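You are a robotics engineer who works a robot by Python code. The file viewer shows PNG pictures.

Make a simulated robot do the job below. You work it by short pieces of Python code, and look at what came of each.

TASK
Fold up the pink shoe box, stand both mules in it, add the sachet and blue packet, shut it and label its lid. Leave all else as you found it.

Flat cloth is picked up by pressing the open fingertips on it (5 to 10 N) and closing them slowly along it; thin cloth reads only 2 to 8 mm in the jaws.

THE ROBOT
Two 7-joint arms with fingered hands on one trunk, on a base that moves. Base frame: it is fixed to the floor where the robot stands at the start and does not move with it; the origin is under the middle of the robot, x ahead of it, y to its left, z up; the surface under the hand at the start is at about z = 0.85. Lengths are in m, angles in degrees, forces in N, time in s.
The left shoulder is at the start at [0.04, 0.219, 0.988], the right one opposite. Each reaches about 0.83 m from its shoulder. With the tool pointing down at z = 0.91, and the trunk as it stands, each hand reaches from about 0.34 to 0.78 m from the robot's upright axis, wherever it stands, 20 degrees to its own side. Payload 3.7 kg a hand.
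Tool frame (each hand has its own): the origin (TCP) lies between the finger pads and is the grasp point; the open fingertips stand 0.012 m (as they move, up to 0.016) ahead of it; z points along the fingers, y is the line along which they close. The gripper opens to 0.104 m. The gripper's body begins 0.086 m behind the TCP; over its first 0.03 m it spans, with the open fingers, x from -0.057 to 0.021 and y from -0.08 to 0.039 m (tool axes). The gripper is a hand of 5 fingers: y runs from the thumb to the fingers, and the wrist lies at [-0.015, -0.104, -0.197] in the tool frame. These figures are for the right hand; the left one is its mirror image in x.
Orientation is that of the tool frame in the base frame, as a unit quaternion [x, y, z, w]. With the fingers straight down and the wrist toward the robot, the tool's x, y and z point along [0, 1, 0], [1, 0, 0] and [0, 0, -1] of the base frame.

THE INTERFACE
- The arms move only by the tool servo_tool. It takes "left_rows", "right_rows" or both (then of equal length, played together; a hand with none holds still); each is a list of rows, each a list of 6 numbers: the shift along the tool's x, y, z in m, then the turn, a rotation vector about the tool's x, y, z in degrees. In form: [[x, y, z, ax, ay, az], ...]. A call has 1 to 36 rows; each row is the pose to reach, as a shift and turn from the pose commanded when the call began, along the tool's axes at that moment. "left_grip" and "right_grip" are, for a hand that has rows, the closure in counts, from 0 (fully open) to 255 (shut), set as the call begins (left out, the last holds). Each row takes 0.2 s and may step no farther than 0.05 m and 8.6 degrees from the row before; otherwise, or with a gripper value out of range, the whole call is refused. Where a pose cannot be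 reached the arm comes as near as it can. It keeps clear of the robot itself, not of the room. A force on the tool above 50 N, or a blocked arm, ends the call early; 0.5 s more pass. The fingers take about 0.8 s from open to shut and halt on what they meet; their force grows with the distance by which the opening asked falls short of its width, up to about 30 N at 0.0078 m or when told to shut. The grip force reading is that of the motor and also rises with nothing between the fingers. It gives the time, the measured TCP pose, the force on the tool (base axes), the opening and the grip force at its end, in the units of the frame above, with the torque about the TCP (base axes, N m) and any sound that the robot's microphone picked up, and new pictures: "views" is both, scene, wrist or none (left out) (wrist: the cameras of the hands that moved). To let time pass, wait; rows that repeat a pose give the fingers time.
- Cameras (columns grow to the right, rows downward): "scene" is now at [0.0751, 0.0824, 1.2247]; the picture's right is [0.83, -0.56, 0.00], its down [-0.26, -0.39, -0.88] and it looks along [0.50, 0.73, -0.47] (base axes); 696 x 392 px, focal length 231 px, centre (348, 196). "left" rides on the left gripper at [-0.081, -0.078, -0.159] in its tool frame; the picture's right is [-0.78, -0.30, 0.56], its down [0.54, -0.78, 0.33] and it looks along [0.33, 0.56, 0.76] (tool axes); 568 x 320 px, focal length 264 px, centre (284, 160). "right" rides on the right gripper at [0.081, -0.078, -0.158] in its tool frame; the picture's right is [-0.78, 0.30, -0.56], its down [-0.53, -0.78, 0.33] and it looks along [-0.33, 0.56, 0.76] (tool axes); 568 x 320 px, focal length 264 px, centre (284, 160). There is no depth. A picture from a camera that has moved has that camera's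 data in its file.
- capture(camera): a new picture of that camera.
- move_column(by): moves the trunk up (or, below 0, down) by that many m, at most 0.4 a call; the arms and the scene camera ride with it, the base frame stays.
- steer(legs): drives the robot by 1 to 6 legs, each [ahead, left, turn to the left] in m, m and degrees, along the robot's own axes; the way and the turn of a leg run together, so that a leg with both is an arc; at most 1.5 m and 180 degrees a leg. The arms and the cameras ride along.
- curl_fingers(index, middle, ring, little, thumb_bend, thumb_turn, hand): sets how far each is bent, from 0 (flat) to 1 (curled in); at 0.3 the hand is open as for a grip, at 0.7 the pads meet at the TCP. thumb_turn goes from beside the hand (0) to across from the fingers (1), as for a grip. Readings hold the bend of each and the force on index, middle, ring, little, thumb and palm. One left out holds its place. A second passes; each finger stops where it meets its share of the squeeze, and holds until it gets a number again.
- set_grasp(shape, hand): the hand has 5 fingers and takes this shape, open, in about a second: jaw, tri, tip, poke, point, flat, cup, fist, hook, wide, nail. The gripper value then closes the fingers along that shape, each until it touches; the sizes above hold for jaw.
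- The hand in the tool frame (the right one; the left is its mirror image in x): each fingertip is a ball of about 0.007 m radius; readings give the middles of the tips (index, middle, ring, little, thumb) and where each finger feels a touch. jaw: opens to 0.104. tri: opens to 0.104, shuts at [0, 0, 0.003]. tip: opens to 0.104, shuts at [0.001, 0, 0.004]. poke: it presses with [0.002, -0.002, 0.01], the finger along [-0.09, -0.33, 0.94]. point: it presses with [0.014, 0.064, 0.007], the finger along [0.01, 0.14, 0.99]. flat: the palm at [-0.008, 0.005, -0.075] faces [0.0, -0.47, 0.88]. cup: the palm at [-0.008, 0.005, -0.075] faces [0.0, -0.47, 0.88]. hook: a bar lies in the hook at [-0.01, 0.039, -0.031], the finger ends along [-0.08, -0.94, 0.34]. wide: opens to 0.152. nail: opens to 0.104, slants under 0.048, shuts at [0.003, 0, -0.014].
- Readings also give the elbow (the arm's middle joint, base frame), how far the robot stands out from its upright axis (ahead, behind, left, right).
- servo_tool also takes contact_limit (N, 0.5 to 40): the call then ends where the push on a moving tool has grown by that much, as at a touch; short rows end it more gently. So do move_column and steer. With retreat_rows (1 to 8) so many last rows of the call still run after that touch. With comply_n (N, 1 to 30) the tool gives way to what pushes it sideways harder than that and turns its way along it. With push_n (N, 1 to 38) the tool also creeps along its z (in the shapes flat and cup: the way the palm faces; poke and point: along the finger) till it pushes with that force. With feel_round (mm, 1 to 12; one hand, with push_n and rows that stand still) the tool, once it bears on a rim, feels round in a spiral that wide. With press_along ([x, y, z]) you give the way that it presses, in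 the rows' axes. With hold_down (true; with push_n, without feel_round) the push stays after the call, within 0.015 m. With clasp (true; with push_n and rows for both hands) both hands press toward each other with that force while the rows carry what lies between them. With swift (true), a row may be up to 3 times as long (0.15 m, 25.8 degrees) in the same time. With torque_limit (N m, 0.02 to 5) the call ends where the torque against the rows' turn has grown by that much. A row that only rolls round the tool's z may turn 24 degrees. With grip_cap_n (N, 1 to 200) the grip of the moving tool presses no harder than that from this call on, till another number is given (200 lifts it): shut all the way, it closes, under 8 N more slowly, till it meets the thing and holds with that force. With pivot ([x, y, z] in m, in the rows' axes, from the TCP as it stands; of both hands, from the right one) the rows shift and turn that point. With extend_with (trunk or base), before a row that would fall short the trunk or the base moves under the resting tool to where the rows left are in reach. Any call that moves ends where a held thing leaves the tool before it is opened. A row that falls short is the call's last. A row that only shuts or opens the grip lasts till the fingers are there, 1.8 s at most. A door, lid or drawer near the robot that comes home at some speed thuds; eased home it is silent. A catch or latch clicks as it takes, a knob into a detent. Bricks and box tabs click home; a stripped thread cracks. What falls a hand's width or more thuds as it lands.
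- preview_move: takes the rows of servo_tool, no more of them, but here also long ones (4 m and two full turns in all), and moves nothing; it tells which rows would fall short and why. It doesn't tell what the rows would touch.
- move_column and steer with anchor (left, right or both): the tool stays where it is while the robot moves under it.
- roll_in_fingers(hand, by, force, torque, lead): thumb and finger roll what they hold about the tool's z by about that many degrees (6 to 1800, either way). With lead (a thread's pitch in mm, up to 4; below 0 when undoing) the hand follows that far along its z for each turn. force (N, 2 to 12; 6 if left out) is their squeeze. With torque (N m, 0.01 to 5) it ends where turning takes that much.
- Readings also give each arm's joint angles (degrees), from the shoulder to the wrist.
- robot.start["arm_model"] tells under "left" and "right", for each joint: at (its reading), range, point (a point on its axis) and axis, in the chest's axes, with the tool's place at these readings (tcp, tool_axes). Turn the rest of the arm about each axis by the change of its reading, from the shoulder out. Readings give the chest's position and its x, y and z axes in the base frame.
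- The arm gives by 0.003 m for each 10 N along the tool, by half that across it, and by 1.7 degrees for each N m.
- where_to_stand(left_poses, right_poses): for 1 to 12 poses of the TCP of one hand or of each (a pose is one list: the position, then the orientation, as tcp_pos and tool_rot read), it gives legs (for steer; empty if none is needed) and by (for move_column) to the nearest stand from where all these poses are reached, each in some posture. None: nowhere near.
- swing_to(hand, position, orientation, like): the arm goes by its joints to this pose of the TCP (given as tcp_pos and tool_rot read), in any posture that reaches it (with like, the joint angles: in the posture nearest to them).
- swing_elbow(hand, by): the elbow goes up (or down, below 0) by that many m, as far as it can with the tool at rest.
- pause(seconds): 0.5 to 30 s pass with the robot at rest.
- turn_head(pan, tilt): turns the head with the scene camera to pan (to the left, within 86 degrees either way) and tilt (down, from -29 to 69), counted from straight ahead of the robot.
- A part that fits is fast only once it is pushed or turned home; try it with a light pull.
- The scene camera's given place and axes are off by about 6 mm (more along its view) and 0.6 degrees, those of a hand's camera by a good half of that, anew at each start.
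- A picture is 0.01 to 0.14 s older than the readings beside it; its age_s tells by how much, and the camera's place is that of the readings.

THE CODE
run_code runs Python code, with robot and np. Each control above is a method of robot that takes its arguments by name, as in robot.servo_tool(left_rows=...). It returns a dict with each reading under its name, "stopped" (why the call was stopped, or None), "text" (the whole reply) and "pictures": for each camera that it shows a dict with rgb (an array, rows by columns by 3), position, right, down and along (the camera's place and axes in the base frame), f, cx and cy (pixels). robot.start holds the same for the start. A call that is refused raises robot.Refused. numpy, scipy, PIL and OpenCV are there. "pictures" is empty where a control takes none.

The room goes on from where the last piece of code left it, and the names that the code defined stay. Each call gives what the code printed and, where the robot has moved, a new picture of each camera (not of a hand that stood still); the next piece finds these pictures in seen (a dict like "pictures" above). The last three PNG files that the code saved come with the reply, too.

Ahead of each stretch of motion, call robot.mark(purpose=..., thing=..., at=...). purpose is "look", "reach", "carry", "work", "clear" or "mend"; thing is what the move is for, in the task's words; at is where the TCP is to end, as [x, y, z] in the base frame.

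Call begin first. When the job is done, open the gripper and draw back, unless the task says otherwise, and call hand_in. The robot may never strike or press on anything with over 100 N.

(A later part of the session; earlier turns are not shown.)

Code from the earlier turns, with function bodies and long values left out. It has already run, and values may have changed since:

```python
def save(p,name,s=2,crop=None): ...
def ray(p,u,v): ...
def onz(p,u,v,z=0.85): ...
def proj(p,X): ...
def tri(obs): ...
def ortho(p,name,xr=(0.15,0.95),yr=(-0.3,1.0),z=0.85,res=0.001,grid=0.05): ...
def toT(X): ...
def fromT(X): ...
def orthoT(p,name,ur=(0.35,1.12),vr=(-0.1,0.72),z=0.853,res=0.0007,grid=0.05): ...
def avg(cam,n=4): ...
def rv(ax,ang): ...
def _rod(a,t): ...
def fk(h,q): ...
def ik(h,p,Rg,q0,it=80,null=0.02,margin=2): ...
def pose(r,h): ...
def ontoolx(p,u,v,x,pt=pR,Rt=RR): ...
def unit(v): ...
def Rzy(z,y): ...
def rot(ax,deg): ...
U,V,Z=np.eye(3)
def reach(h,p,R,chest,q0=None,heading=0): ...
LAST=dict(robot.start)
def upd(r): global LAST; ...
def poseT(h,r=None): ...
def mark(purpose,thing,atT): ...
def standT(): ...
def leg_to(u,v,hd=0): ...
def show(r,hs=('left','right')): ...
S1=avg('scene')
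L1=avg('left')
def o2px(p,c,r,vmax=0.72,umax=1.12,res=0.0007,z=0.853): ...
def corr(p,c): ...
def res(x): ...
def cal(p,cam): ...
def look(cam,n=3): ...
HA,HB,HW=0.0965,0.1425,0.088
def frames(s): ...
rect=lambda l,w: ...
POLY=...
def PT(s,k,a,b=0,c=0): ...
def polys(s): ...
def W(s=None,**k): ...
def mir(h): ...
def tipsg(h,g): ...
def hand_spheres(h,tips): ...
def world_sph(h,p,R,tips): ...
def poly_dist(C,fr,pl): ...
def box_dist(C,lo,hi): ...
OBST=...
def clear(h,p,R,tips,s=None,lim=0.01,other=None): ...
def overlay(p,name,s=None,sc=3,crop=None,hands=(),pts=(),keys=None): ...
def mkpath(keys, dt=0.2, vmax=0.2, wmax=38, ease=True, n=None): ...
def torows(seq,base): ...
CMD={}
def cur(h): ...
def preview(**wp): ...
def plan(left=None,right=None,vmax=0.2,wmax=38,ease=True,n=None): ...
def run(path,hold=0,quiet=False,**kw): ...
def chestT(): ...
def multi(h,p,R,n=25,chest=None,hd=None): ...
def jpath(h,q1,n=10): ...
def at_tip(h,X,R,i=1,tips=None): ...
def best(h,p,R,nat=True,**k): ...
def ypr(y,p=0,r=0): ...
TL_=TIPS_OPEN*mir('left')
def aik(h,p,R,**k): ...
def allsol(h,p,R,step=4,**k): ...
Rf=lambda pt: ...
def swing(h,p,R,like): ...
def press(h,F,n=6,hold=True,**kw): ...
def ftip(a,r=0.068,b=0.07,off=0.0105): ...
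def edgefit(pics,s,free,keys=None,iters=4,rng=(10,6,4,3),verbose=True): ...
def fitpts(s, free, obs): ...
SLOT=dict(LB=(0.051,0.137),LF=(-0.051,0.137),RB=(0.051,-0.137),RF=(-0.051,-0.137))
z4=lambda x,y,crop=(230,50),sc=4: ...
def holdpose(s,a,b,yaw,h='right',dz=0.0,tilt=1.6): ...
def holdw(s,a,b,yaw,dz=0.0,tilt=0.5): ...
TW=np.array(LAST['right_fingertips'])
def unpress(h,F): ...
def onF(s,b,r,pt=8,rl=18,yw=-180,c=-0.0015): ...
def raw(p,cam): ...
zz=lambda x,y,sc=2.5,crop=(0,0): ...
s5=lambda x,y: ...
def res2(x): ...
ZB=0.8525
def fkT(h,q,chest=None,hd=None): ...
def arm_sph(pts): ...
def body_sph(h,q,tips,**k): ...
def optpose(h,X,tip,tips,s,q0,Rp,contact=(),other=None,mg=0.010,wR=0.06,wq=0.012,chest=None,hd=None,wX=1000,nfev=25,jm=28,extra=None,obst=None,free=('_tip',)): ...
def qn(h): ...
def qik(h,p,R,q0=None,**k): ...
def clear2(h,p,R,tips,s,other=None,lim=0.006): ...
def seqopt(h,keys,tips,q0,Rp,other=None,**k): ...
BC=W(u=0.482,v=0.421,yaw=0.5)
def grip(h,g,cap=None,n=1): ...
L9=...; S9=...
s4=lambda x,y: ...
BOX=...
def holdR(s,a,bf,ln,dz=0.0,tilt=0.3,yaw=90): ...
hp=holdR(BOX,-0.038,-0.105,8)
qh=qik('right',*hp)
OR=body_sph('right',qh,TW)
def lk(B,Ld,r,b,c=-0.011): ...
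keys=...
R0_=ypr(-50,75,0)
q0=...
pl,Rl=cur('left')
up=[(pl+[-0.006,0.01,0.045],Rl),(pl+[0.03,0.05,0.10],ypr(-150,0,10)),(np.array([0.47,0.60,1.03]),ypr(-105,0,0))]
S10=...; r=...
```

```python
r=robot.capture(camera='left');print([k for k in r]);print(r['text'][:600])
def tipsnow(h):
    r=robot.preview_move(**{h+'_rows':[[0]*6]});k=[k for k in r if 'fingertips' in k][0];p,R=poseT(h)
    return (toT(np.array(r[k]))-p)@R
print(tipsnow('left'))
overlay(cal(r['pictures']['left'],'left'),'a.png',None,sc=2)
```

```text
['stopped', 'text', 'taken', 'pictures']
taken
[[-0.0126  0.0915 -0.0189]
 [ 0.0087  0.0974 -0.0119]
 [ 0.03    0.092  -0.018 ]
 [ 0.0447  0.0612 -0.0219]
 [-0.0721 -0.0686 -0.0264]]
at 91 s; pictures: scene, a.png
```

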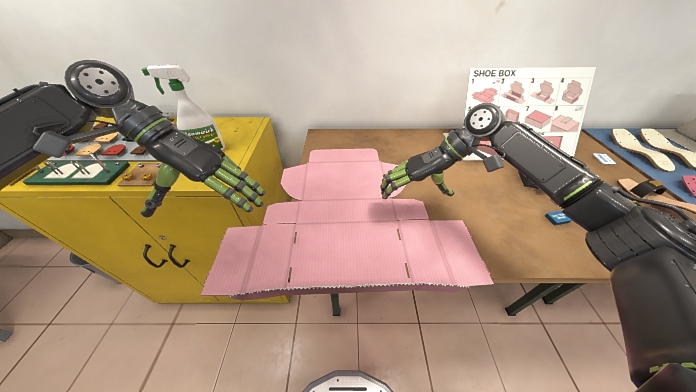

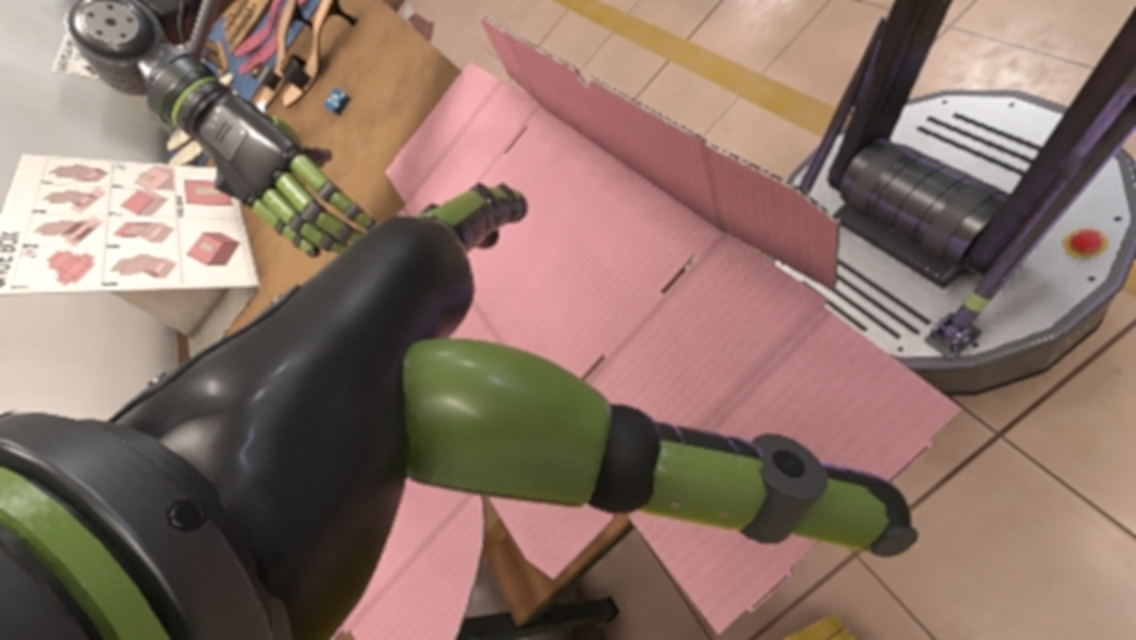

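```python
TF=np.array(LAST['left_fingertips'])
def inside(C,fr,pl):
    o,e,t,n=fr;d=C-o;q=np.stack([d@e,d@t],1);a=np.array(pl,float);ab=np.roll(a,-1,0)-a
    cr=(ab[:,0]*(q[:,None,1]-a[:,1])-ab[:,1]*(q[:,None,0]-a[:,0]))/np.linalg.norm(ab,axis=1)
    sg=1 if np.sum(a[:,0]*np.roll(a[:,1],-1)-a[:,1]*np.roll(a[:,0],-1))>0 else -1
    return (cr*sg).min(1),d@n
def outer_side(h,tips,s,panels,n=36,w=400):
    Sl,N=hand_spheres(h,tips);Sl=Sl[:n];Fm=frames(s)
    def f(p,R,q):
        C=Sl[:,:3]@R.T+p;o=np.zeros(len(C))
        for k in panels:
            din,wn=inside(C,Fm[k],POLY[k]);o+=np.maximum(np.minimum(din+0.004,wn+Sl[:,3]+0.002),0)
        return o*w
    return f
def seqopt(h,keys,tips,q0,Rp,other=None,side=True,**k):
    out=[]
    for key in keys:
        X,tip,s,contact=key[:4];tp=key[4] if len(key)>4 and key[4] is not None else tips
        Rk=key[5] if len(key)>5 else Rp
        p,R,q=optpose(h,X,tip,tp,s,q0,Rk,contact,other,extra=outer_side(h,tp,s,contact) if side and contact else None,**k);q0,Rp=q,R;out.append((p,R))
        print(p.round(3),'z',R[:,2].round(2),'y',R[:,1].round(2),q.round(0),clear2(h,p,R,tp,s,other))
    return out,q0
hp=holdR(BOX,-0.038,-0.105,8);qh=qik('right',*hp);OR=body_sph('right',qh,TW);print(qh)
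def lk(B,Ld,D,r,b,c,R):
    s=W(BOX,B=B,Lid=Ld,DL=D);return (PT(s,'Lid',r,b,c),0,s,('Lid','DL'),None,R)
keys=[lk(0,0,0,0.085,0.197,-0.028,ypr(-55,-3)),lk(7,0,6,0.080,0.183,-0.016,ypr(-57,5)),lk(16,0,12,0.068,0.160,-0.014,ypr(-62,15)),lk(30,3,15,0.054,0.138,-0.012,ypr(-70,18)),lk(50,6,15,0.048,0.124,-0.011,ypr(-76,15)),
 lk(75,8,10,0.045,0.12,-0.011,ypr(-82,10)),lk(100,8,0,0.045,0.12,-0.011,ypr(-88,5)),lk(120,8,0,0.044,0.12,-0.011,ypr(-90,0)),lk(136,6,0,0.042,0.12,-0.011,ypr(-90,0))]
q0=qik('left',*at_tip('left',keys[0][0],keys[0][5],0,TF));print(q0)
bk,q=seqopt('left',keys,TF,q0,None,OR,nfev=40)
```

```text
[ 52.8361  64.5599 -66.3149 115.5355  95.9122 -56.4588 -54.6451]
[ 76.6877  36.6274 -92.5505  43.7951 120.544  -54.6944 -60.8293]
[0.703 0.719 0.824] z [ 0.17  0.29 -0.94] y [ 0.56 -0.82 -0.15] [  92.   40. -121.   66.  111.  -32.  -45.] {'idx>DL': -5, 'mid>DL': -1, 'ring>DL': 6, 'ring_tip>DL': 3}
[0.684 0.694 0.837] z [-0.02 -0.03 -1.  ] y [ 0.67 -0.74  0.01] [  89.   42. -114.   60.  135.  -41.  -51.] {'idx>DL': -8, 'idx_tip>DL': 4, 'mid>DL': -2}
[0.681 0.668 0.84 ] z [ 0.29 -0.12 -0.95] y [ 0.61 -0.74  0.28] [  81.   52. -105.   77.  131.  -19.  -59.] {'idx>DL': -9, 'idx_tip>DL': 5, 'mid>DL': -3, 'ring>DL': 0}
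[0.691 0.646 0.858] z [ 0.6  -0.28 -0.75] y [ 0.29 -0.79  0.53] [  46.   50.  -57.   76.  137.  -27. -102.] {'idx_tip>Lid': 6, 'thumb>BL': 3, 'idx>DL': -8, 'idx_tip>DL': 1, 'mid>DL': -2, 'ring>DL': 0, 'lit>DL': 3}
[0.662 0.624 0.888] z [ 0.03 -0.55 -0.83] y [ 0.14 -0.82  0.55] [ 64.  33. -59.  37. 136. -81. -92.] {'idx_tip>Lid': 0, 'idx>DL': 1, 'idx_tip>DL': 0}
[0.617 0.637 0.942] z [-0.06 -0.22 -0.97] y [ 0.03 -0.98  0.22] [ 74.  42. -67.  61. 122. -82. -72.] {'idx>Lid': 4, 'idx_tip>Lid': 2, 'idx>DL': 2, 'idx_tip>DL': 2}
[0.563 0.639 0.958] z [-0.02 -0.1  -1.  ] y [ 0.  -1.   0.1] [ 75.  52. -68.  84. 118. -78. -62.] {'idx_tip>Lid': 3, 'idx_tip>DL': 5}
[0.521 0.639 0.951] z [-0.01 -0.01 -1.  ] y [-0.02 -1.    0.01] [ 75.  57. -70.  96. 113. -76. -55.] {'idx_tip>Lid': 3}
[0.493 0.638 0.93 ] z [-0.01  0.   -1.  ] y [-0.01 -1.   -0.  ] [ 72.  62. -71. 103. 112. -72. -54.] {'idx_tip>Lid': 3}
at 91 s; pictures: none, as the robot has not moved
```

```python
def minangle(h,p,R,tips,mk,panels,lo,hi,n=36):
    S,N=world_sph(h,p,R,tips);S=S[:n];best_=None
    for a in np.arange(hi,lo-0.1,-1.):
        Fm=frames(mk(a))
        if min((poly_dist(S[:,:3],Fm[k],POLY[k])-S[:,3]).min() for k in panels)<0.002:return a
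    return lo
def lt(B,Ld,r,b,c,R): return at_tip('left',PT(W(BOX,B=B,Lid=Ld),'Lid',r,b,c),R,0,TF)
Kpre=[lt(0,0,0.075,0.245,0.06,ypr(-62,0)),lt(0,0,0.082,0.235,-0.022,ypr(-55,0)),lt(0,0,0.090,0.199,-0.034,ypr(-55,0))]
Kb=[lt(0,0,0.088,0.193,0.010,ypr(-56,4)),lt(14,0,0.072,0.175,-0.012,ypr(-60,10)),lt(27,2,0.060,0.152,-0.012,ypr(-66,13)),lt(46,5,0.051,0.134,-0.011,ypr(-73,13)),
    lt(70,8,0.046,0.122,-0.011,ypr(-81,10)),lt(98,8,0.045,0.12,-0.011,ypr(-88,5)),lt(120,8,0.044,0.12,-0.011,ypr(-90,0)),lt(135,6,0.042,0.12,-0.011,ypr(-90,0))]
for i,(p,R) in enumerate(Kpre+Kb):
    mk=lambda a:W(BOX,B=a,Lid=min(8,a/6),DL=min(15,a*0.7) if a<80 else 3)
    a=minangle('left',p,R,TF,mk,('Lid','DL'),0,145) if i>=3 else 0
    print(i,a,p.round(3),clear2('left',p,R,TF,mk(a),OR,0.012),best('left',p,R)[:2])
r=preview(left=Kpre+Kb,right=[(hp[0]+[0.04,0,0.05],hp[1])]+[hp]*(len(Kpre+Kb)-1))
```

```text
0 0 [0.697 0.767 0.894] {} (34, array([ 80.,  39., -79.,  36., 116., -73., -72.]))
1 0 [0.694 0.752 0.812] {'ring>cab': 6, 'lit>cab': -7, 'thumb>cab': -18, 'palm>cab': -16, 'wrist>cab': 5} (38, array([ 70.,  39., -74.,  40., 112., -61., -67.]))
2 0 [0.703 0.717 0.8  ] {'idx>DL': 3, 'palm>cab': -10, 'wrist>cab': -7} (38, array([ 68.,  35., -72.,  40., 108., -59., -63.]))
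3 10.0 [0.704 0.71  0.838] {'idx>DL': -1} (44, array([ 70.,  39., -72.,  46., 111., -59., -62.]))
4 17.0 [0.694 0.691 0.845] {'idx>DL': 0, 'mid>DL': 9} (49, array([ 65.,  40., -63.,  51., 111., -60., -66.]))
5 33.0 [0.682 0.669 0.872] {'idx>DL': 1, 'palm>DL': 9} (50, array([ 65.,  41., -62.,  55., 114., -64., -68.]))
6 52.0 [0.658 0.652 0.91 ] {'idx>DL': -1, 'palm>DL': -5} (46, array([ 67.,  43., -60.,  62., 114., -69., -66.]))
7 71.0 [0.619 0.641 0.944] {'idx>Lid': 3, 'idx_tip>Lid': 2, 'idx>DL': 1, 'idx_tip>DL': 2, 'palm>DL': 0} (42, array([ 77.,  49., -74.,  72., 122., -70., -65.]))
8 97.0 [0.565 0.639 0.959] {'idx>Lid': 4, 'idx_tip>Lid': 1, 'idx>DL': 4, 'idx_tip>DL': 2} (42, array([ 83.,  54., -81.,  85., 122., -72., -63.]))
9 119.0 [0.52  0.639 0.952] {'idx>Lid': 9, 'idx_tip>Lid': 1, 'idx>DL': 9, 'idx_tip>DL': 6} (44, array([ 89.,  60., -89.,  98., 120., -69., -58.]))
10 133.0 [0.494 0.638 0.931] {'idx_tip>Lid': 0, 'mid_tip>Lid': 9, 'idx_tip>DL': 6} (40, array([ 85.,  63., -87., 104., 117., -66., -56.]))
every row is in reach
left fingertips at the last pose, as now bent (base frame): [[0.205, 0.7, 0.95], [0.227, 0.703, 0.943], [0.244, 0.717, 0.949], [0.245, 0.751, 0.953], [0.084, 0.82, 0.957]]
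right fingertips at the last pose, as now bent (base frame): [[0.268, 0.479, 0.86], [0.283, 0.487, 0.861], [0.297, 0.496, 0.867], [0.313, 0.496, 0.89], [0.349, 0.334, 0.861]]
at 91 s; pictures: scene
```

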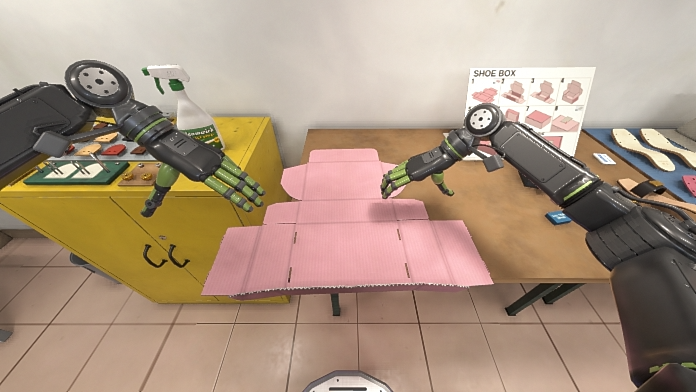

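```python
Kpre=[lt(0,0,0.040,0.215,0.06,ypr(-55,-5)),lt(0,0,0.044,0.210,-0.012,ypr(-46,-8)),lt(0,0,0.054,0.198,-0.028,ypr(-46,-8)),lt(0,0,0.066,0.186,-0.038,ypr(-46,-8))]
Kb=[lt(0,0,0.068,0.184,0.008,ypr(-49,-2)),lt(14,0,0.062,0.168,-0.012,ypr(-57,8)),lt(27,2,0.056,0.150,-0.012,ypr(-67,13)),lt(46,5,0.050,0.134,-0.011,ypr(-77,13)),
    lt(70,8,0.046,0.122,-0.011,ypr(-84,10)),lt(98,8,0.045,0.12,-0.011,ypr(-88,5)),lt(120,8,0.044,0.12,-0.011,ypr(-90,0)),lt(135,6,0.042,0.12,-0.011,ypr(-90,0))]
for i,(p,R) in enumerate(Kpre+Kb):
    mk=lambda a:W(BOX,B=a,Lid=min(8,a/6),DL=min(15,a*0.7) if a<80 else 3)
    a=minangle('left',p,R,TF,mk,('Lid','DL'),0,145) if i>=4 else 0
    print(i,a,p.round(3),clear2('left',p,R,TF,mk(a),OR,0.02),best('left',p,R)[:2])
hp3=holdR(BOX,-0.038,-0.105,8,dz=0.005)
wr=[(hp3[0]+[0.03,0.0,0.035],hp3[1]),(hp3[0]+[0.005,0,0.012],hp3[1]),(hp3[0]+[0,0,0.004],hp3[1]),hp3]
path=plan(left=Kpre,right=wr,vmax=[0.2,0.12,0.07,0.06])
for i,(a,b) in enumerate(zip(path['left'],path['right'])):print(i,clear('left',*a,TF,BOX,0.012),clear('right',*b,TW,BOX,0.003))
```

```text
0 0 [0.652 0.732 0.902] {} (52, array([ 83.,  51., -86.,  68., 108., -63., -44.]))
1 0 [0.644 0.72  0.835] {'idx_tip>DL': 9, 'mid_tip>DL': 9, 'thumb_tip>IL': 9} (59, array([ 73.,  50., -81.,  72.,  95., -56., -29.]))
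2 0 [0.654 0.708 0.819] {'idx>DL': 7, 'idx_tip>DL': 9, 'mid>DL': 9, 'mid_tip>DL': 9, 'ring>DL': 9, 'ring_tip>DL': 9, 'thumb>IL': 9, 'thumb_tip>IL': -6} (60, array([ 71.,  46., -81.,  68.,  94., -55., -30.]))
3 0 [0.666 0.696 0.809] {'idx>DL': 1, 'idx_tip>DL': 9, 'mid>DL': 8, 'ring>DL': 9, 'thumb_tip>TL': 9, 'thumb_tip>IL': 3, 'idx_tip>table': 9} (61, array([ 71.,  43., -81.,  63.,  94., -54., -31.]))
4 13.0 [0.673 0.696 0.845] {'idx>DL': 1, 'idx_tip>DL': 9, 'mid>DL': 9, 'ring>DL': 9, 'thumb_tip>IL': 9, 'idx_tip>table': 9} (62, array([ 74.,  46., -82.,  65., 102., -53., -38.]))
5 18.0 [0.679 0.683 0.846] {'idx>DL': -2, 'idx_tip>DL': 9, 'mid>DL': 9, 'ring>DL': 9, 'thumb_tip>IL': 9, 'mid_tip>table': 9} (57, array([ 61.,  43., -59.,  61., 103., -58., -55.]))
6 33.0 [0.68  0.667 0.871] {'idx>DL': 1, 'mid>DL': 9, 'palm>DL': 9} (50, array([ 65.,  41., -62.,  55., 114., -64., -69.]))
7 51.0 [0.663 0.653 0.909] {'idx>Lid': 9, 'idx_tip>Lid': 9, 'idx>DL': 1, 'idx_tip>DL': 9, 'mid>DL': 9, 'palm>DL': -3} (42, array([ 73.,  42., -70.,  56., 122., -71., -73.]))
8 70.0 [0.623 0.641 0.944] {'idx>Lid': 2, 'idx_tip>Lid': 0, 'idx>DL': 0, 'idx_tip>DL': 0, 'palm>DL': 1} (40, array([ 78.,  47., -75.,  68., 124., -73., -69.]))
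9 97.0 [0.565 0.639 0.959] {'idx>Lid': 4, 'idx_tip>Lid': 1, 'idx>DL': 4, 'idx_tip>DL': 2, 'palm>DL': 9} (42, array([ 83.,  54., -81.,  85., 122., -72., -63.]))
10 119.0 [0.52  0.639 0.952] {'idx>Lid': 9, 'idx_tip>Lid': 1, 'mid_tip>Lid': 9, 'idx>DL': 9, 'idx_tip>DL': 6, 'mid_tip>DL': 9} (44, array([ 89.,  60., -89.,  98., 120., -69., -58.]))
11 133.0 [0.494 0.638 0.931] {'mid_tip>B': 9, 'idx>Lid': 9, 'idx_tip>Lid': 0, 'mid_tip>Lid': 9, 'idx>DL': 9, 'idx_tip>DL': 6, 'mid_tip>DL': 9} (40, array([ 85.,  63., -87., 104., 117., -66., -56.]))
0 {} {}
1 {} {}
2 {} {}
3 {} {}
4 {} {}
5 {} {}
6 {} {}
7 {} {}
8 {'mid_tip>DL': 9} {}
9 {'idx_tip>DL': 9, 'thumb_tip>IL': 9} {}
10 {'idx_tip>DL': 9, 'thumb_tip>IL': 0} {}
11 {'idx>DL': 7, 'idx_tip>DL': 9, 'thumb_tip>IL': -8} {}
12 {'idx>DL': 2, 'mid>DL': 9, 'thumb_tip>IL': 0} {}
13 {'idx>DL': 1, 'mid>DL': 8, 'ring>DL': 9, 'thumb_tip>IL': 3} {}
at 91 s; pictures: none, as the robot has not moved
```

```python
def clear(h,p,R,tips,s=None,lim=0.01,other=None):
    S,N=world_sph(h,p,R,tips);out={}
    def add(k,d):
        for i in np.where(d<lim)[0]:
            kk=N[i]+'>'+k;out[kk]=min(out.get(kk,999),round(float(d[i])*1000))
    if s is not None:
        Fm=frames(s)
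        for k in POLY: add(k,poly_dist(S[:,:3],Fm[k],POLY[k])-S[:,3]-0.001)
    for k,(lo,hi) in OBST.items(): add(k,box_dist(S[:,:3],lo,hi)-S[:,3])
    if other is not None:
        S2,_=world_sph(*other);add('other',(np.linalg.norm(S[:,None,:3]-S2[None,:,:3],axis=-1)-S[:,None,3]-S2[None,:,3]).min(1)-0.015)
    return out
X,e=tri([(cal(S1,'scene'),198.5,185),(cal(L1,'left'),299.5,140),(S10,*s4(306,322))]);print('cab corner',toT(X),e)
outs=[]
for yw in range(-62,-39,4):
  for pt in(-16,-12,-8,-4):
    for rl in(-15,-8,0,8,15):
        R=ypr(yw,pt,rl);m=99;mf=99
        for a in[(0.044,0.210,0.0),(0.046,0.208,-0.015),(0.054,0.198,-0.029),(0.066,0.186,-0.040)]:
            c=clear('left',*lt(0,0,*a,R),TF,BOX,0.04)
            m=min([m]+[v for k,v in c.items() if not k.endswith('DL') and 'table' not in k]);mf=min([mf]+[v for k,v in c.items() if k.endswith('DL') or 'table' in k])
        outs.append((m,mf,yw,pt,rl))
print(sorted([o for o in outs if o[1]>=-1],reverse=True)[:12])
```

```text
cab corner [0.6596 0.7791 0.8931] [array([-0.8,  0.1]), array([-0.5, -1.4]), array([0.4, 0.8])]
[(20, 0, -62, -12, 0), (16, -1, -62, -12, 8), (15, 0, -54, -12, -8), (15, -1, -42, -16, -15), (14, 0, -58, -12, -8), (14, -1, -46, -16, -15), (14, -1, -62, -12, -8), (13, 0, -58, -12, 0), (12, 2, -62, -8, 0), (12, 0, -50, -12, -8), (9, 3, -58, -8, 0), (9, 2, -62, -8, 8)]
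at 91 s; pictures: none, as the robot has not moved
```

```python
Re=ypr(-60,-12)
Kpre=[lt(0,0,0.040,0.215,0.06,ypr(-64,-10)),lt(0,0,0.044,0.210,-0.008,Re),lt(0,0,0.054,0.198,-0.029,Re),lt(0,0,0.066,0.187,-0.040,Re)]
Kb[0]=lt(0,0,0.068,0.184,0.006,ypr(-60,-5));Kb[1]=lt(14,0,0.062,0.168,-0.012,ypr(-62,7))
path=plan(left=Kpre,right=wr,vmax=[0.2,0.14,0.08,0.06])
for i,(a,b) in enumerate(zip(path['left'],path['right'])):print(i,clear('left',*a,TF,BOX,0.008),clear('right',*b,TW,BOX,0.003))
r=preview(left=Kpre+Kb)
if 'fall short' not in r['text']:
    mark('reach','lid flap of the pink shoe box',Kpre[-1][0])
    r=run(path)
    mark('work','back wall of the pink shoe box',Kb[-1][0])
    r=press('right',22,n=5)
    r=run(plan(left=Kb[:5],vmax=0.08));show(r,['right'])
    S11=look('scene',1);R11=look('right',1);overlay(S11,'a.png',W(BOX,B=70,Lid=8,DL=10),sc=3.5,crop=(130,40,530,330));overlay(R11,'b.png',W(BOX,B=70,Lid=8,DL=10),sc=2.5)
```

```text
0 {} {}
1 {} {}
2 {} {}
3 {} {}
4 {} {}
5 {} {}
6 {} {}
7 {} {}
8 {'mid_tip>DL': 6} {}
9 {} {}
10 {} {}
11 {'idx>DL': 6, 'mid>DL': 8} {}
12 {'idx>DL': 2, 'mid>DL': 5} {}
13 {'idx>DL': 0, 'mid>DL': 3, 'ring>DL': 8} {}
every row is in reach
left fingertips at the last pose, as now bent (base frame): [[0.205, 0.7, 0.95], [0.227, 0.703, 0.943], [0.244, 0.717, 0.949], [0.245, 0.751, 0.953], [0.084, 0.82, 0.957]]
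t 94.6 stopped None []
  left p [0.6834 0.7089 0.8133] z [-0.11  0.18 -0.98] y [ 0.49 -0.85 -0.21] F [ 0.8  0.2 -0.6] open 0.1631 ff [0.1, 0.0, 0.1, 0.1, 0.0, 0.1] q [78.0, 33.9, -90.5, 44.8, 109.1, -62.3, -56.1]
  right p [0.4561 0.2386 0.8518] z [ 0.14  0.01 -0.99] y [-0.04  1.    0.01] F [-0.4 -0.3 -0.6] open 0.1511 ff [0.1, 0.1, 0.0, 0.0, 0.0, 0.1] q [52.6, 64.9, -64.6, 115.8, 96.7, -57.8, -54.8]
  >> ["left joints allow a turn about the tool's z of: [10.0, -150.0]", "right joints allow a turn about the tool's z of: [130.0, -170.0]"]
  [right off target by 0.0084 m, 0.7 deg]
t 96.1 stopped None []
  right p [0.4571 0.2392 0.843 ] z [ 0.15  0.02 -0.99] y [-0.04  1.    0.01] F [-3.  -3.  20.8] open 0.152 ff [2.2, 8.9, 0.1, 0.0, 9.9, 0.0] q [51.4, 64.1, -64.8, 114.5, 96.1, -56.5, -55.8]
  >> ['left_mean force: [-0.03, 0.03, 0.02]', 'right_mean force: [-0.83, -2.91, 13.09]', 'right_touch: [[0.0072, 0.0828, -0.0105], [-0.007, 0.0884, -0.0077], -, -, [0.0011, -0.0838, -0.0106]]', "right joints allow a turn about the tool's z of: [130.0, -170.0]"]
t 99.9 stopped None []
  left p [0.6215 0.6422 0.9445] z [ 0.02 -0.18 -0.98] y [ 0.1  -0.98  0.18] F [-0.7 -0.4  0.3] open 0.1644 ff [0.0, 0.0, 0.0, 0.0, 0.0, 0.0] q [79.4, 46.5, -77.1, 67.8, 124.8, -72.3, -70.1]
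  >> ['right_touch: [[0.0071, 0.0832, -0.0089], [-0.0066, 0.0884, -0.0066], -, -, [0.0009, -0.0843, -0.0106]]', "left joints allow a turn about the tool's z of: [60.0, -240.0]"]
t 99.9 stopped None []
  right p [0.459  0.2402 0.8438] z [ 0.15  0.02 -0.99] y [-0.03  1.    0.02] F [-2.3 -2.9 21.5] open 0.1513 ff [2.8, 8.9, 0.0, 0.0, 10.1, 0.1] q [51.1, 64.0, -64.8, 114.3, 95.9, -56.0, -55.9]
at 100 s; pictures: scene, right, left, a.png, b.png
```

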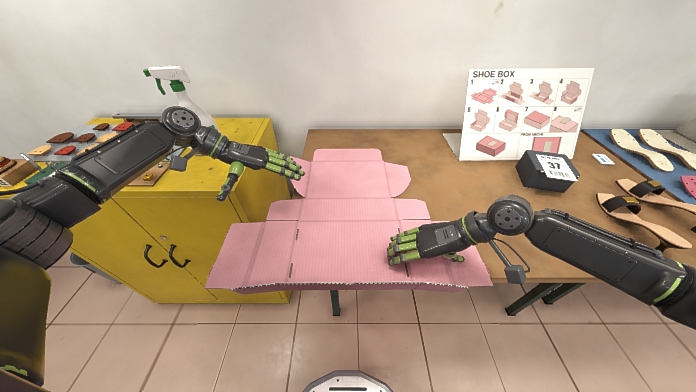

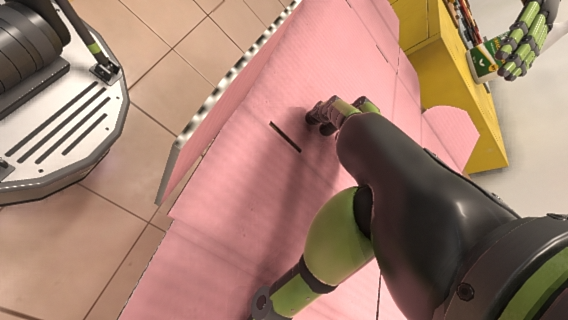

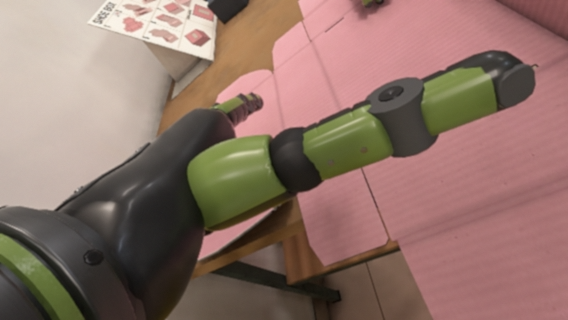

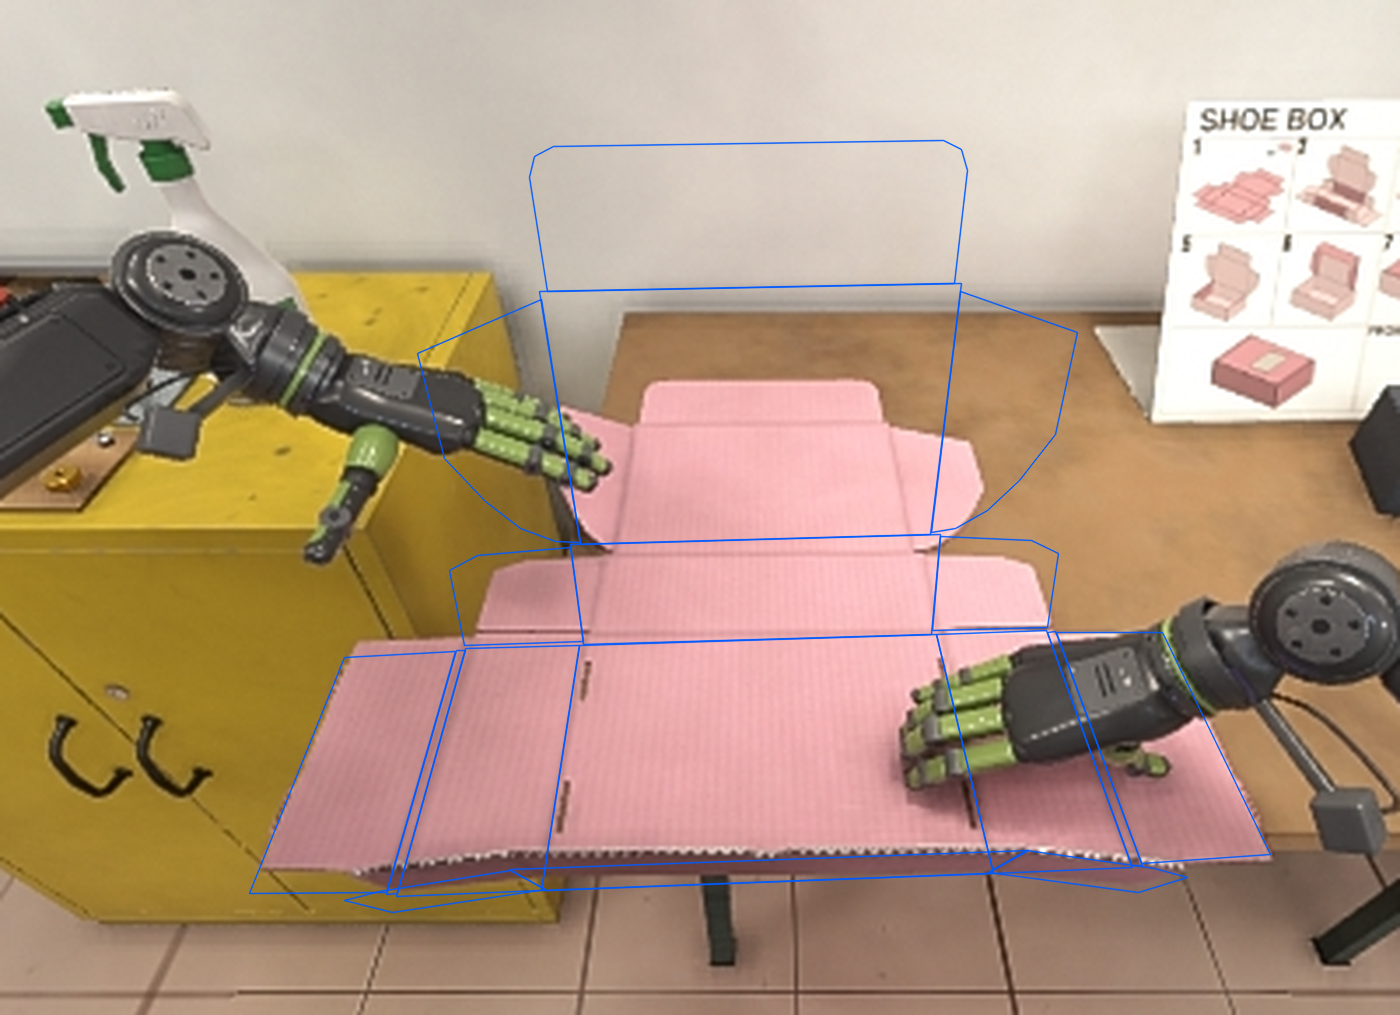

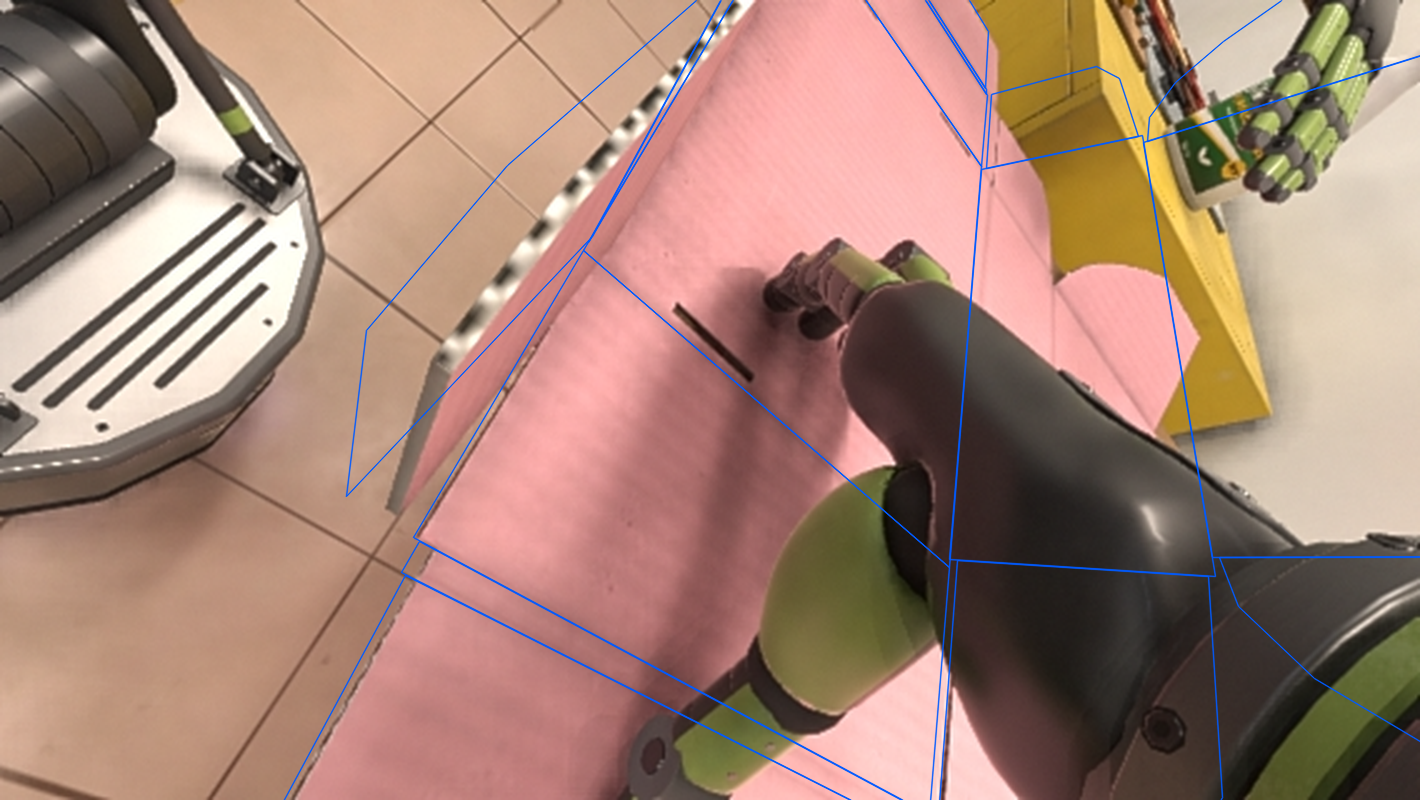

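```python
s35=lambda x,y:zz(x,y,3.5,(130,40))
L11=look('left',1)
BOX=fitpts(W(DL=30),['u','v','yaw','DL','F'],[(S11,s35(586,680),'base',SLOT['LB']),(S11,s35(563,806),'base',SLOT['LF']),(S11,s35(263,867),'IL',(0.0855,-0.091)),(S11,s35(358,641),'IL',(0.0855,0.091)),(S11,s35(1271,860),'IR',(0.0855,-0.091)),
 (S11,s35(969,441),'DR',(0.08,0.154)),(R11,zz(713,342),'base',SLOT['RF']),(R11,zz(1200,338),'DL',(0.08,0.154)),(R11,zz(1162,276),'DL',(0.08,0.081)),(S11,s35(680,854),'F',(HW,-0.1,HW,0.1))])
overlay(S11,'a.png',BOX,sc=3.5,crop=(130,40,530,330));overlay(R11,'b.png',BOX,sc=2.5);overlay(L11,'c.png',BOX,sc=2.5);print(LAST['left_fingertips'])
```

```text
{'u': 0.4869, 'v': 0.4259, 'yaw': 0.2958, 'DL': 36.3831, 'F': 72.3837} res [-0.3 -0.2 -0.1 -0.6 -1.2 -0.7 -0.2 -0.5 -0.2 -0.9  0.4  0.5 -1.2  0.6 -0.6 -0.5  0.7 -0.  -0. ]
[[-0.0095, 0.0919, -0.0189], [0.0114, 0.0998, -0.0129], [0.0322, 0.0921, -0.018], [0.0521, 0.0734, -0.033], [-0.1078, -0.0429, -0.0881]]
at 100 s; pictures: a.png, b.png, c.png
```

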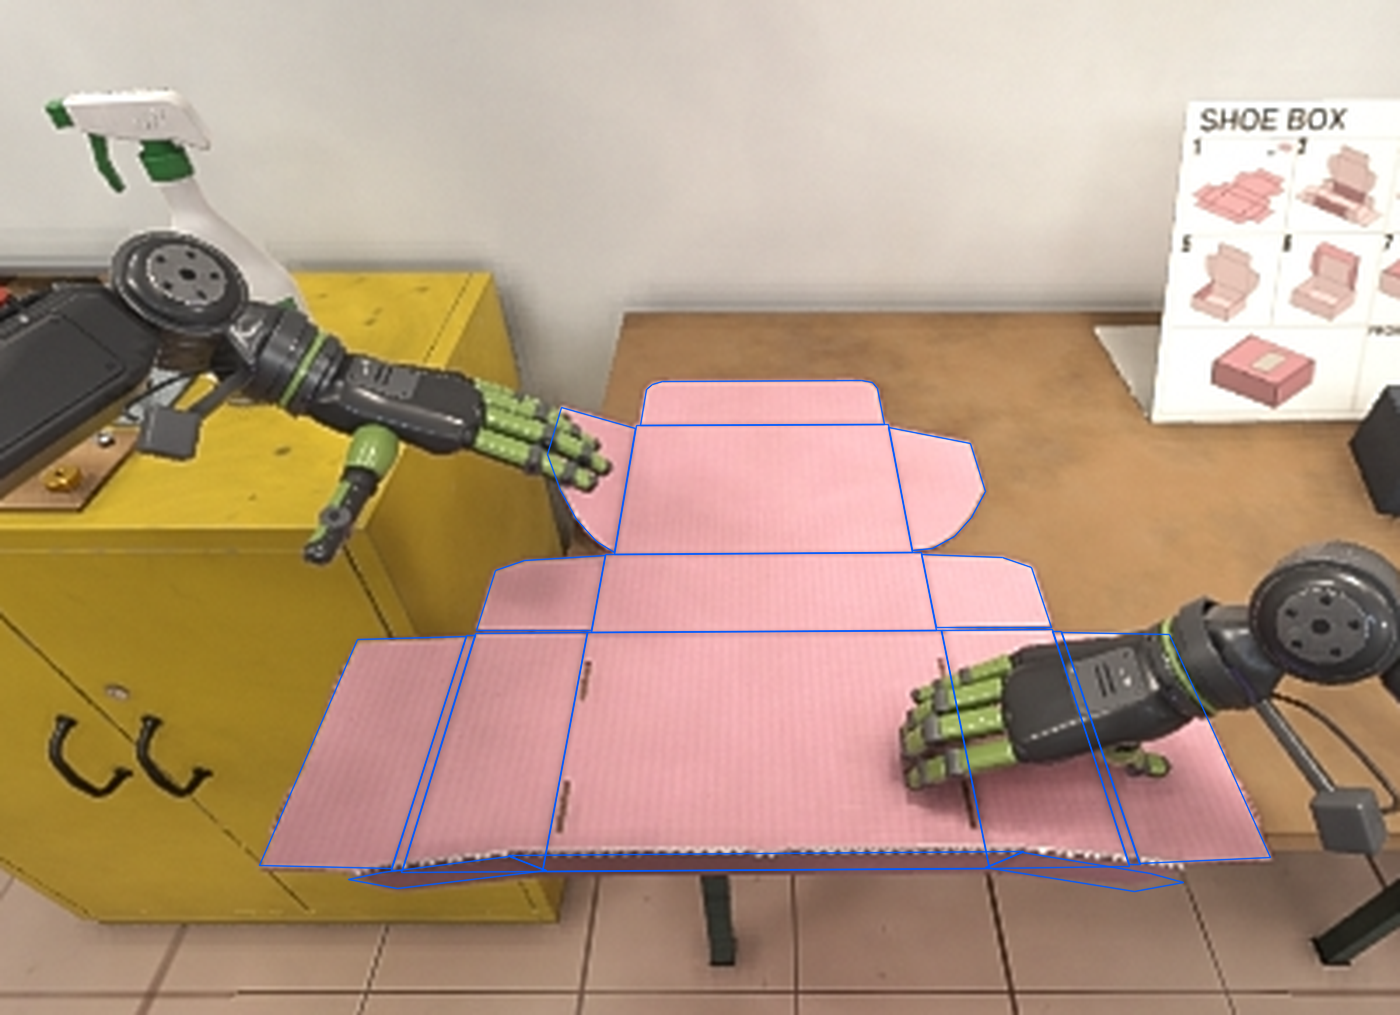

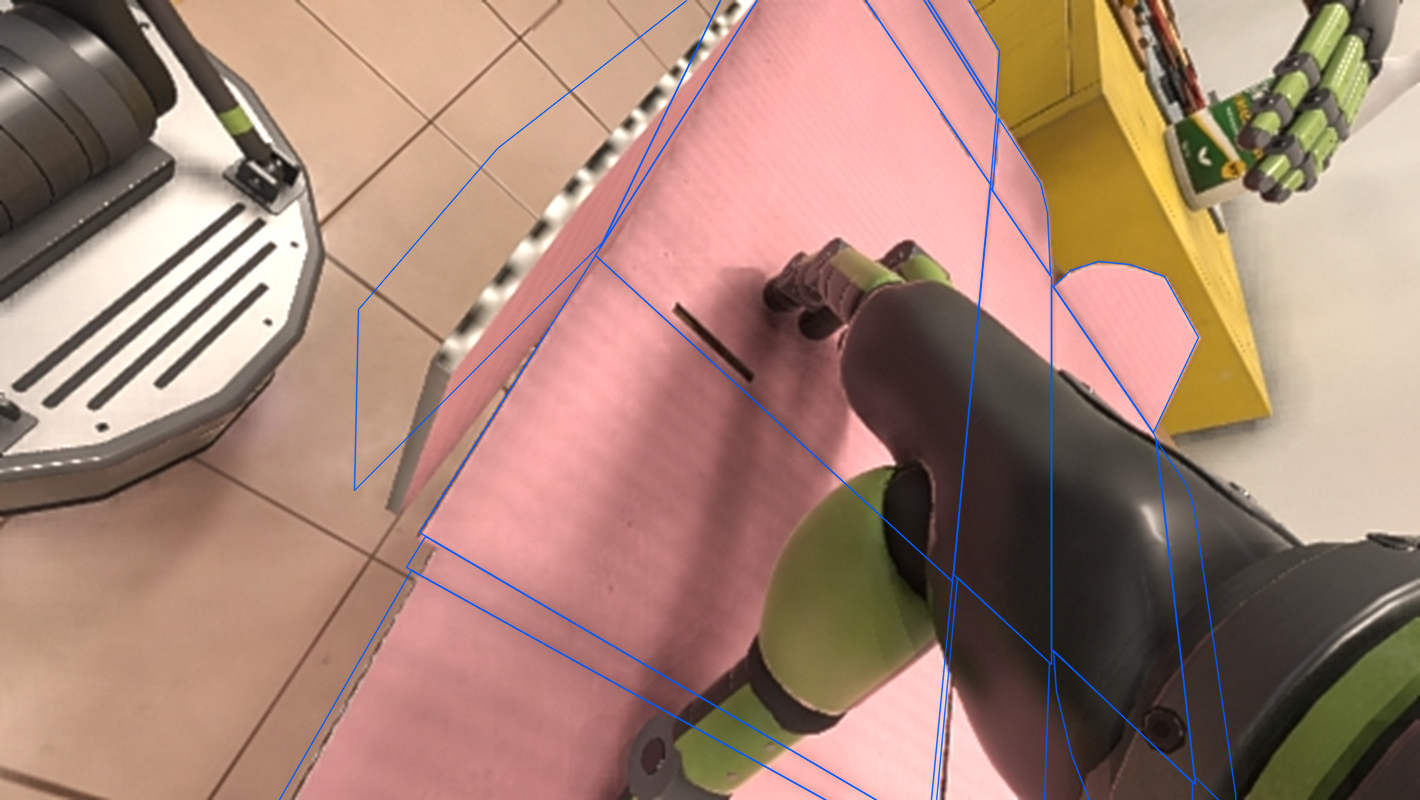

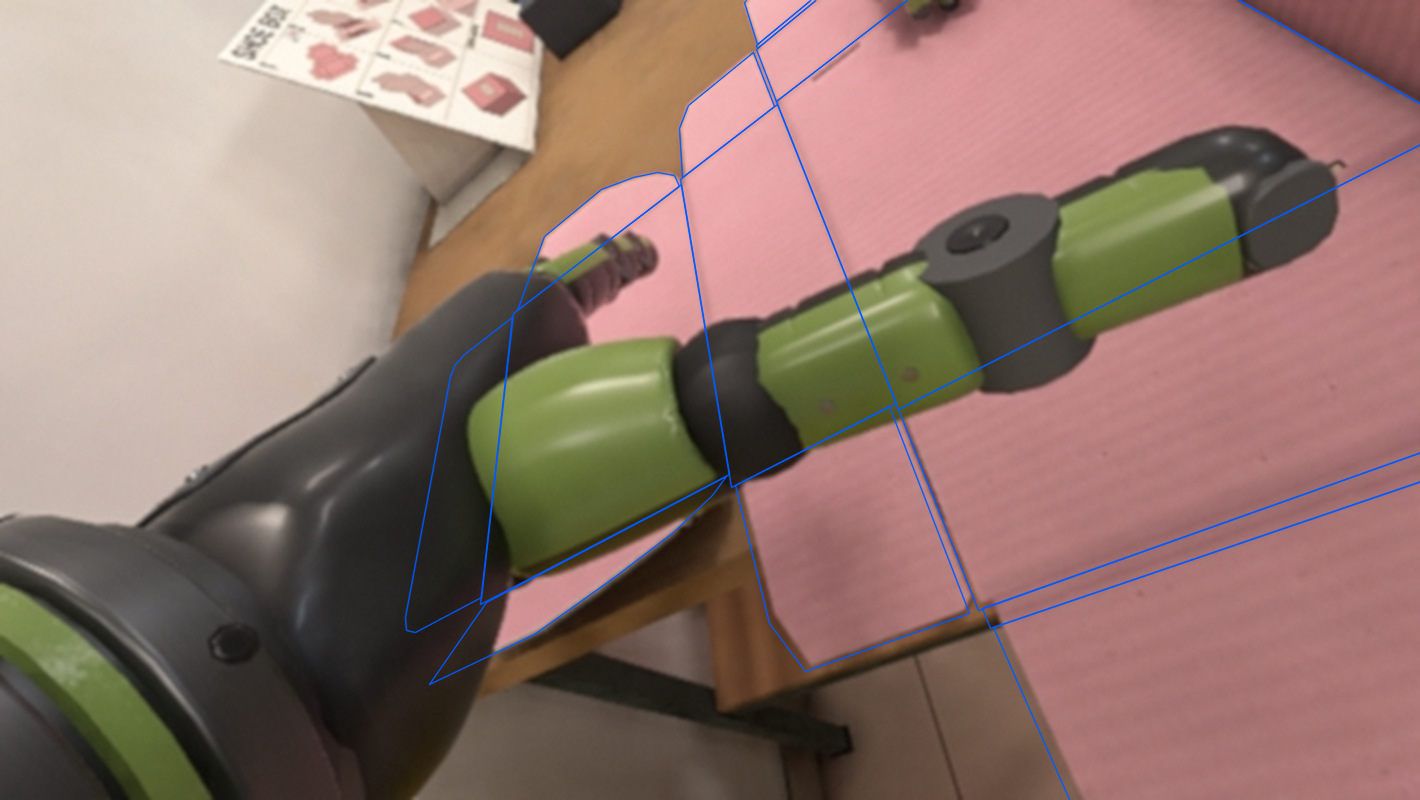

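```python
BOX=W(F=74,FL=-3,FR=-2);TF=np.array(LAST['left_fingertips']);OBST['cab']=([0.655,0.775,0],[1.1,1.7,0.898])
OR=body_sph('right',qn('right'),LAST['right_fingertips'])
def lm(B,Ld,r,b,c,R,i=1): return at_tip('left',PT(W(BOX,B=B,Lid=Ld),'Lid',r,b,c),R,i,TF)
Re=ypr(-63,17)
Kpre=[lm(0,0,0.035,0.20,0.095,ypr(-70,14)),lm(0,0,0.045,0.220,0.055,Re),lm(0,0,0.05,0.212,0.016,Re),lm(0,0,0.062,0.18,0.0095,Re),lm(0,0,0.068,0.158,0.0085,Re)]
Kb=[lm(0,0,0.067,0.154,0.030,Re),lm(15,0,0.064,0.136,-0.011,ypr(-65,17)),lm(28,2,0.062,0.117,-0.012,ypr(-69,16)),lt(46,5,0.048,0.117,-0.011,ypr(-76,13)),
    lt(70,8,0.046,0.115,-0.011,ypr(-83,10)),lt(98,8,0.045,0.115,-0.011,ypr(-88,5)),lt(120,8,0.044,0.115,-0.011,ypr(-90,0)),lt(135,6,0.042,0.115,-0.011,ypr(-90,0))]
for i,(p,R) in enumerate(Kpre+Kb):
    mk=lambda a:W(BOX,B=a,Lid=min(8,a/6),DL=42 if 0<a<20 else 36)
    a=minangle('left',p,R,TF,mk,('Lid','DL'),0,145) if i>=5 else 0
    print(i,a,p.round(3),clear2('left',p,R,TF,mk(a),OR,0.02),best('left',p,R)[:2])
r=preview(left=Kpre+Kb)
```

```text
0 0 [0.663 0.711 0.911] {} (43, array([ 70.,  46., -65.,  54., 121., -71., -74.]))
1 0 [0.663 0.724 0.866] {} (48, array([ 56.,  45., -48.,  55., 112., -67., -72.]))
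2 0 [0.669 0.716 0.827] {'thumb>cab': 4, 'palm>cab': 5, 'wrist>cab': 8} (48, array([ 55.,  42., -49.,  50., 113., -65., -78.]))
3 0 [0.681 0.684 0.82 ] {'idx>DL': 16, 'idx_tip>DL': 9, 'mid>DL': 16, 'mid_tip>DL': 13, 'idx_tip>table': 9, 'mid_tip>table': 6, 'ring_tip>table': 20, 'palm>cab': 5, 'wrist>cab': -1} (47, array([ 55.,  38., -49.,  49., 110., -63., -76.]))
4 0 [0.687 0.662 0.819] {'mid_tip>Lid': 20, 'idx>DL': 0, 'idx_tip>DL': -3, 'mid>DL': 3, 'mid_tip>DL': 1, 'ring>DL': 10, 'ring_tip>DL': 9, 'lit>DL': 14, 'lit_tip>DL': 14, 'idx>table': 15, 'idx_tip>table': 7, 'mid>table': 13, 'mid_tip>table': 4, 'ring_tip>table': 7, 'wrist>cab': 7} (47, array([ 55.,  36., -48.,  49., 108., -62., -74.]))
5 10.0 [0.686 0.658 0.841] {'idx_tip>Lid': 15, 'mid_tip>Lid': 15, 'idx>DL': 3, 'idx_tip>DL': 0, 'mid>DL': 10, 'mid_tip>DL': 7, 'ring_tip>DL': 18} (52, array([ 58.,  38., -54.,  54., 112., -60., -70.]))
6 16.0 [0.683 0.641 0.84 ] {'idx>Lid': 14, 'idx_tip>Lid': -1, 'mid>Lid': 16, 'mid_tip>Lid': 9, 'idx>DL': 2, 'idx_tip>DL': -1, 'mid>DL': 11, 'mid_tip>DL': 9} (52, array([ 58.,  37., -54.,  54., 111., -61., -70.]))
7 36.0 [0.676 0.626 0.875] {'idx>Lid': 0, 'idx_tip>Lid': 4, 'mid>Lid': 14, 'idx>DL': 0, 'idx_tip>DL': 4, 'mid>DL': 14, 'palm>DL': 1} (50, array([ 64.,  39., -60.,  58., 114., -62., -68.]))
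8 48.0 [0.671 0.629 0.907] {'idx>Lid': 0, 'idx_tip>Lid': 4, 'mid>Lid': 17, 'idx>DL': 0, 'idx_tip>DL': 5, 'mid>DL': 17, 'palm>DL': 4} (44, array([ 73.,  38., -69.,  54., 120., -69., -71.]))
9 71.0 [0.632 0.629 0.943] {'idx>Lid': 0, 'idx_tip>Lid': 2, 'mid>Lid': 19, 'idx>DL': 0, 'idx_tip>DL': 4, 'mid>DL': 19, 'palm>DL': 20} (41, array([ 79.,  44., -75.,  65., 123., -73., -69.]))
10 97.0 [0.575 0.632 0.959] {'idx>Lid': 2, 'idx_tip>Lid': 1, 'mid_tip>Lid': 20, 'idx>DL': 2, 'idx_tip>DL': 3} (42, array([ 83.,  52., -81.,  82., 122., -72., -63.]))
11 119.0 [0.53  0.633 0.951] {'idx>Lid': 8, 'idx_tip>Lid': 1, 'mid_tip>Lid': 14, 'idx>DL': 8, 'idx_tip>DL': 6} (44, array([ 88.,  57., -88.,  94., 120., -69., -58.]))
12 133.0 [0.504 0.633 0.931] {'mid_tip>B': 20, 'idx>Lid': 10, 'idx_tip>Lid': 0, 'mid>Lid': 19, 'mid_tip>Lid': 8, 'idx>DL': 10, 'idx_tip>DL': 7, 'mid>DL': 20, 'mid_tip>DL': 18} (43, array([ 84.,  61., -87., 101., 117., -66., -57.]))
every row is in reach
left fingertips at the last pose, as now bent (base frame): [[0.218, 0.698, 0.95], [0.24, 0.7, 0.944], [0.256, 0.716, 0.949], [0.266, 0.742, 0.964], [0.072, 0.779, 1.019]]
at 100 s; pictures: scene
```

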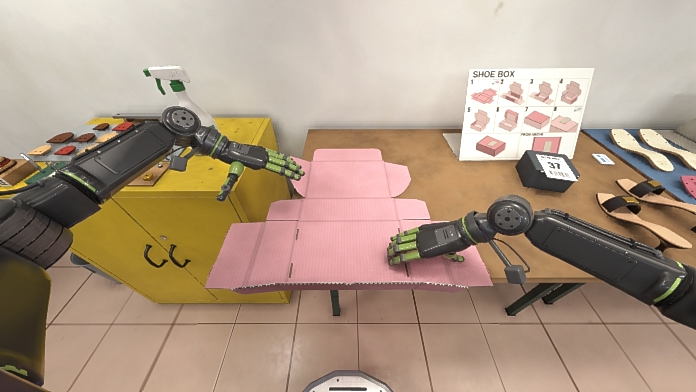

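```python
outs=[]
for yw in range(-66,-39,4):
  for pt in(6,10,14,18):
    for rl in(-8,0,8):
        R=ypr(yw,pt,rl);m=99;mf=99;mt=99
        for j,a in enumerate([(0.04,0.208,0.018),(0.052,0.18,0.0095),(0.060,0.163,0.0085)]):
            c=clear('left',*lm(0,0,*a,R),TF,BOX,0.05)
            m=min([m]+[v for k,v in c.items() if not k.endswith(('DL','Lid','>B')) and 'table' not in k]);mf=min([mf]+[v for k,v in c.items() if k.endswith('DL') and 'tip' not in k]);mt=min([mt]+[v for k,v in c.items() if 'table' in k])
        outs.append((m,mf,mt,yw,pt,rl))
print(sorted([o for o in outs if o[1]>=-2 and o[2]>=2],reverse=True)[:20])
```

```text
[(26, -2, 4, -62, 6, 0), (25, -2, 4, -58, 10, 0), (25, -2, 4, -62, 6, -8), (24, 0, 4, -66, 6, 0), (23, 1, 4, -62, 10, 8), (23, 1, 4, -66, 6, 8), (23, 0, 4, -62, 10, 0), (23, -1, 4, -62, 6, 8), (22, 2, 4, -66, 10, 8), (22, -1, 4, -58, 10, 8), (22, -1, 4, -66, 6, -8), (20, 1, 4, -58, 14, 8), (20, -2, 4, -58, 10, -8), (19, -1, 4, -54, 14, 8), (19, -2, 4, -50, 14, 8), (18, 3, 4, -62, 14, 8), (18, -1, 4, -54, 14, 0), (17, 0, 4, -62, 10, -8), (16, 1, 4, -66, 10, 0), (16, 0, 4, -58, 14, 0)]
at 100 s; pictures: none, as the robot has not moved
```

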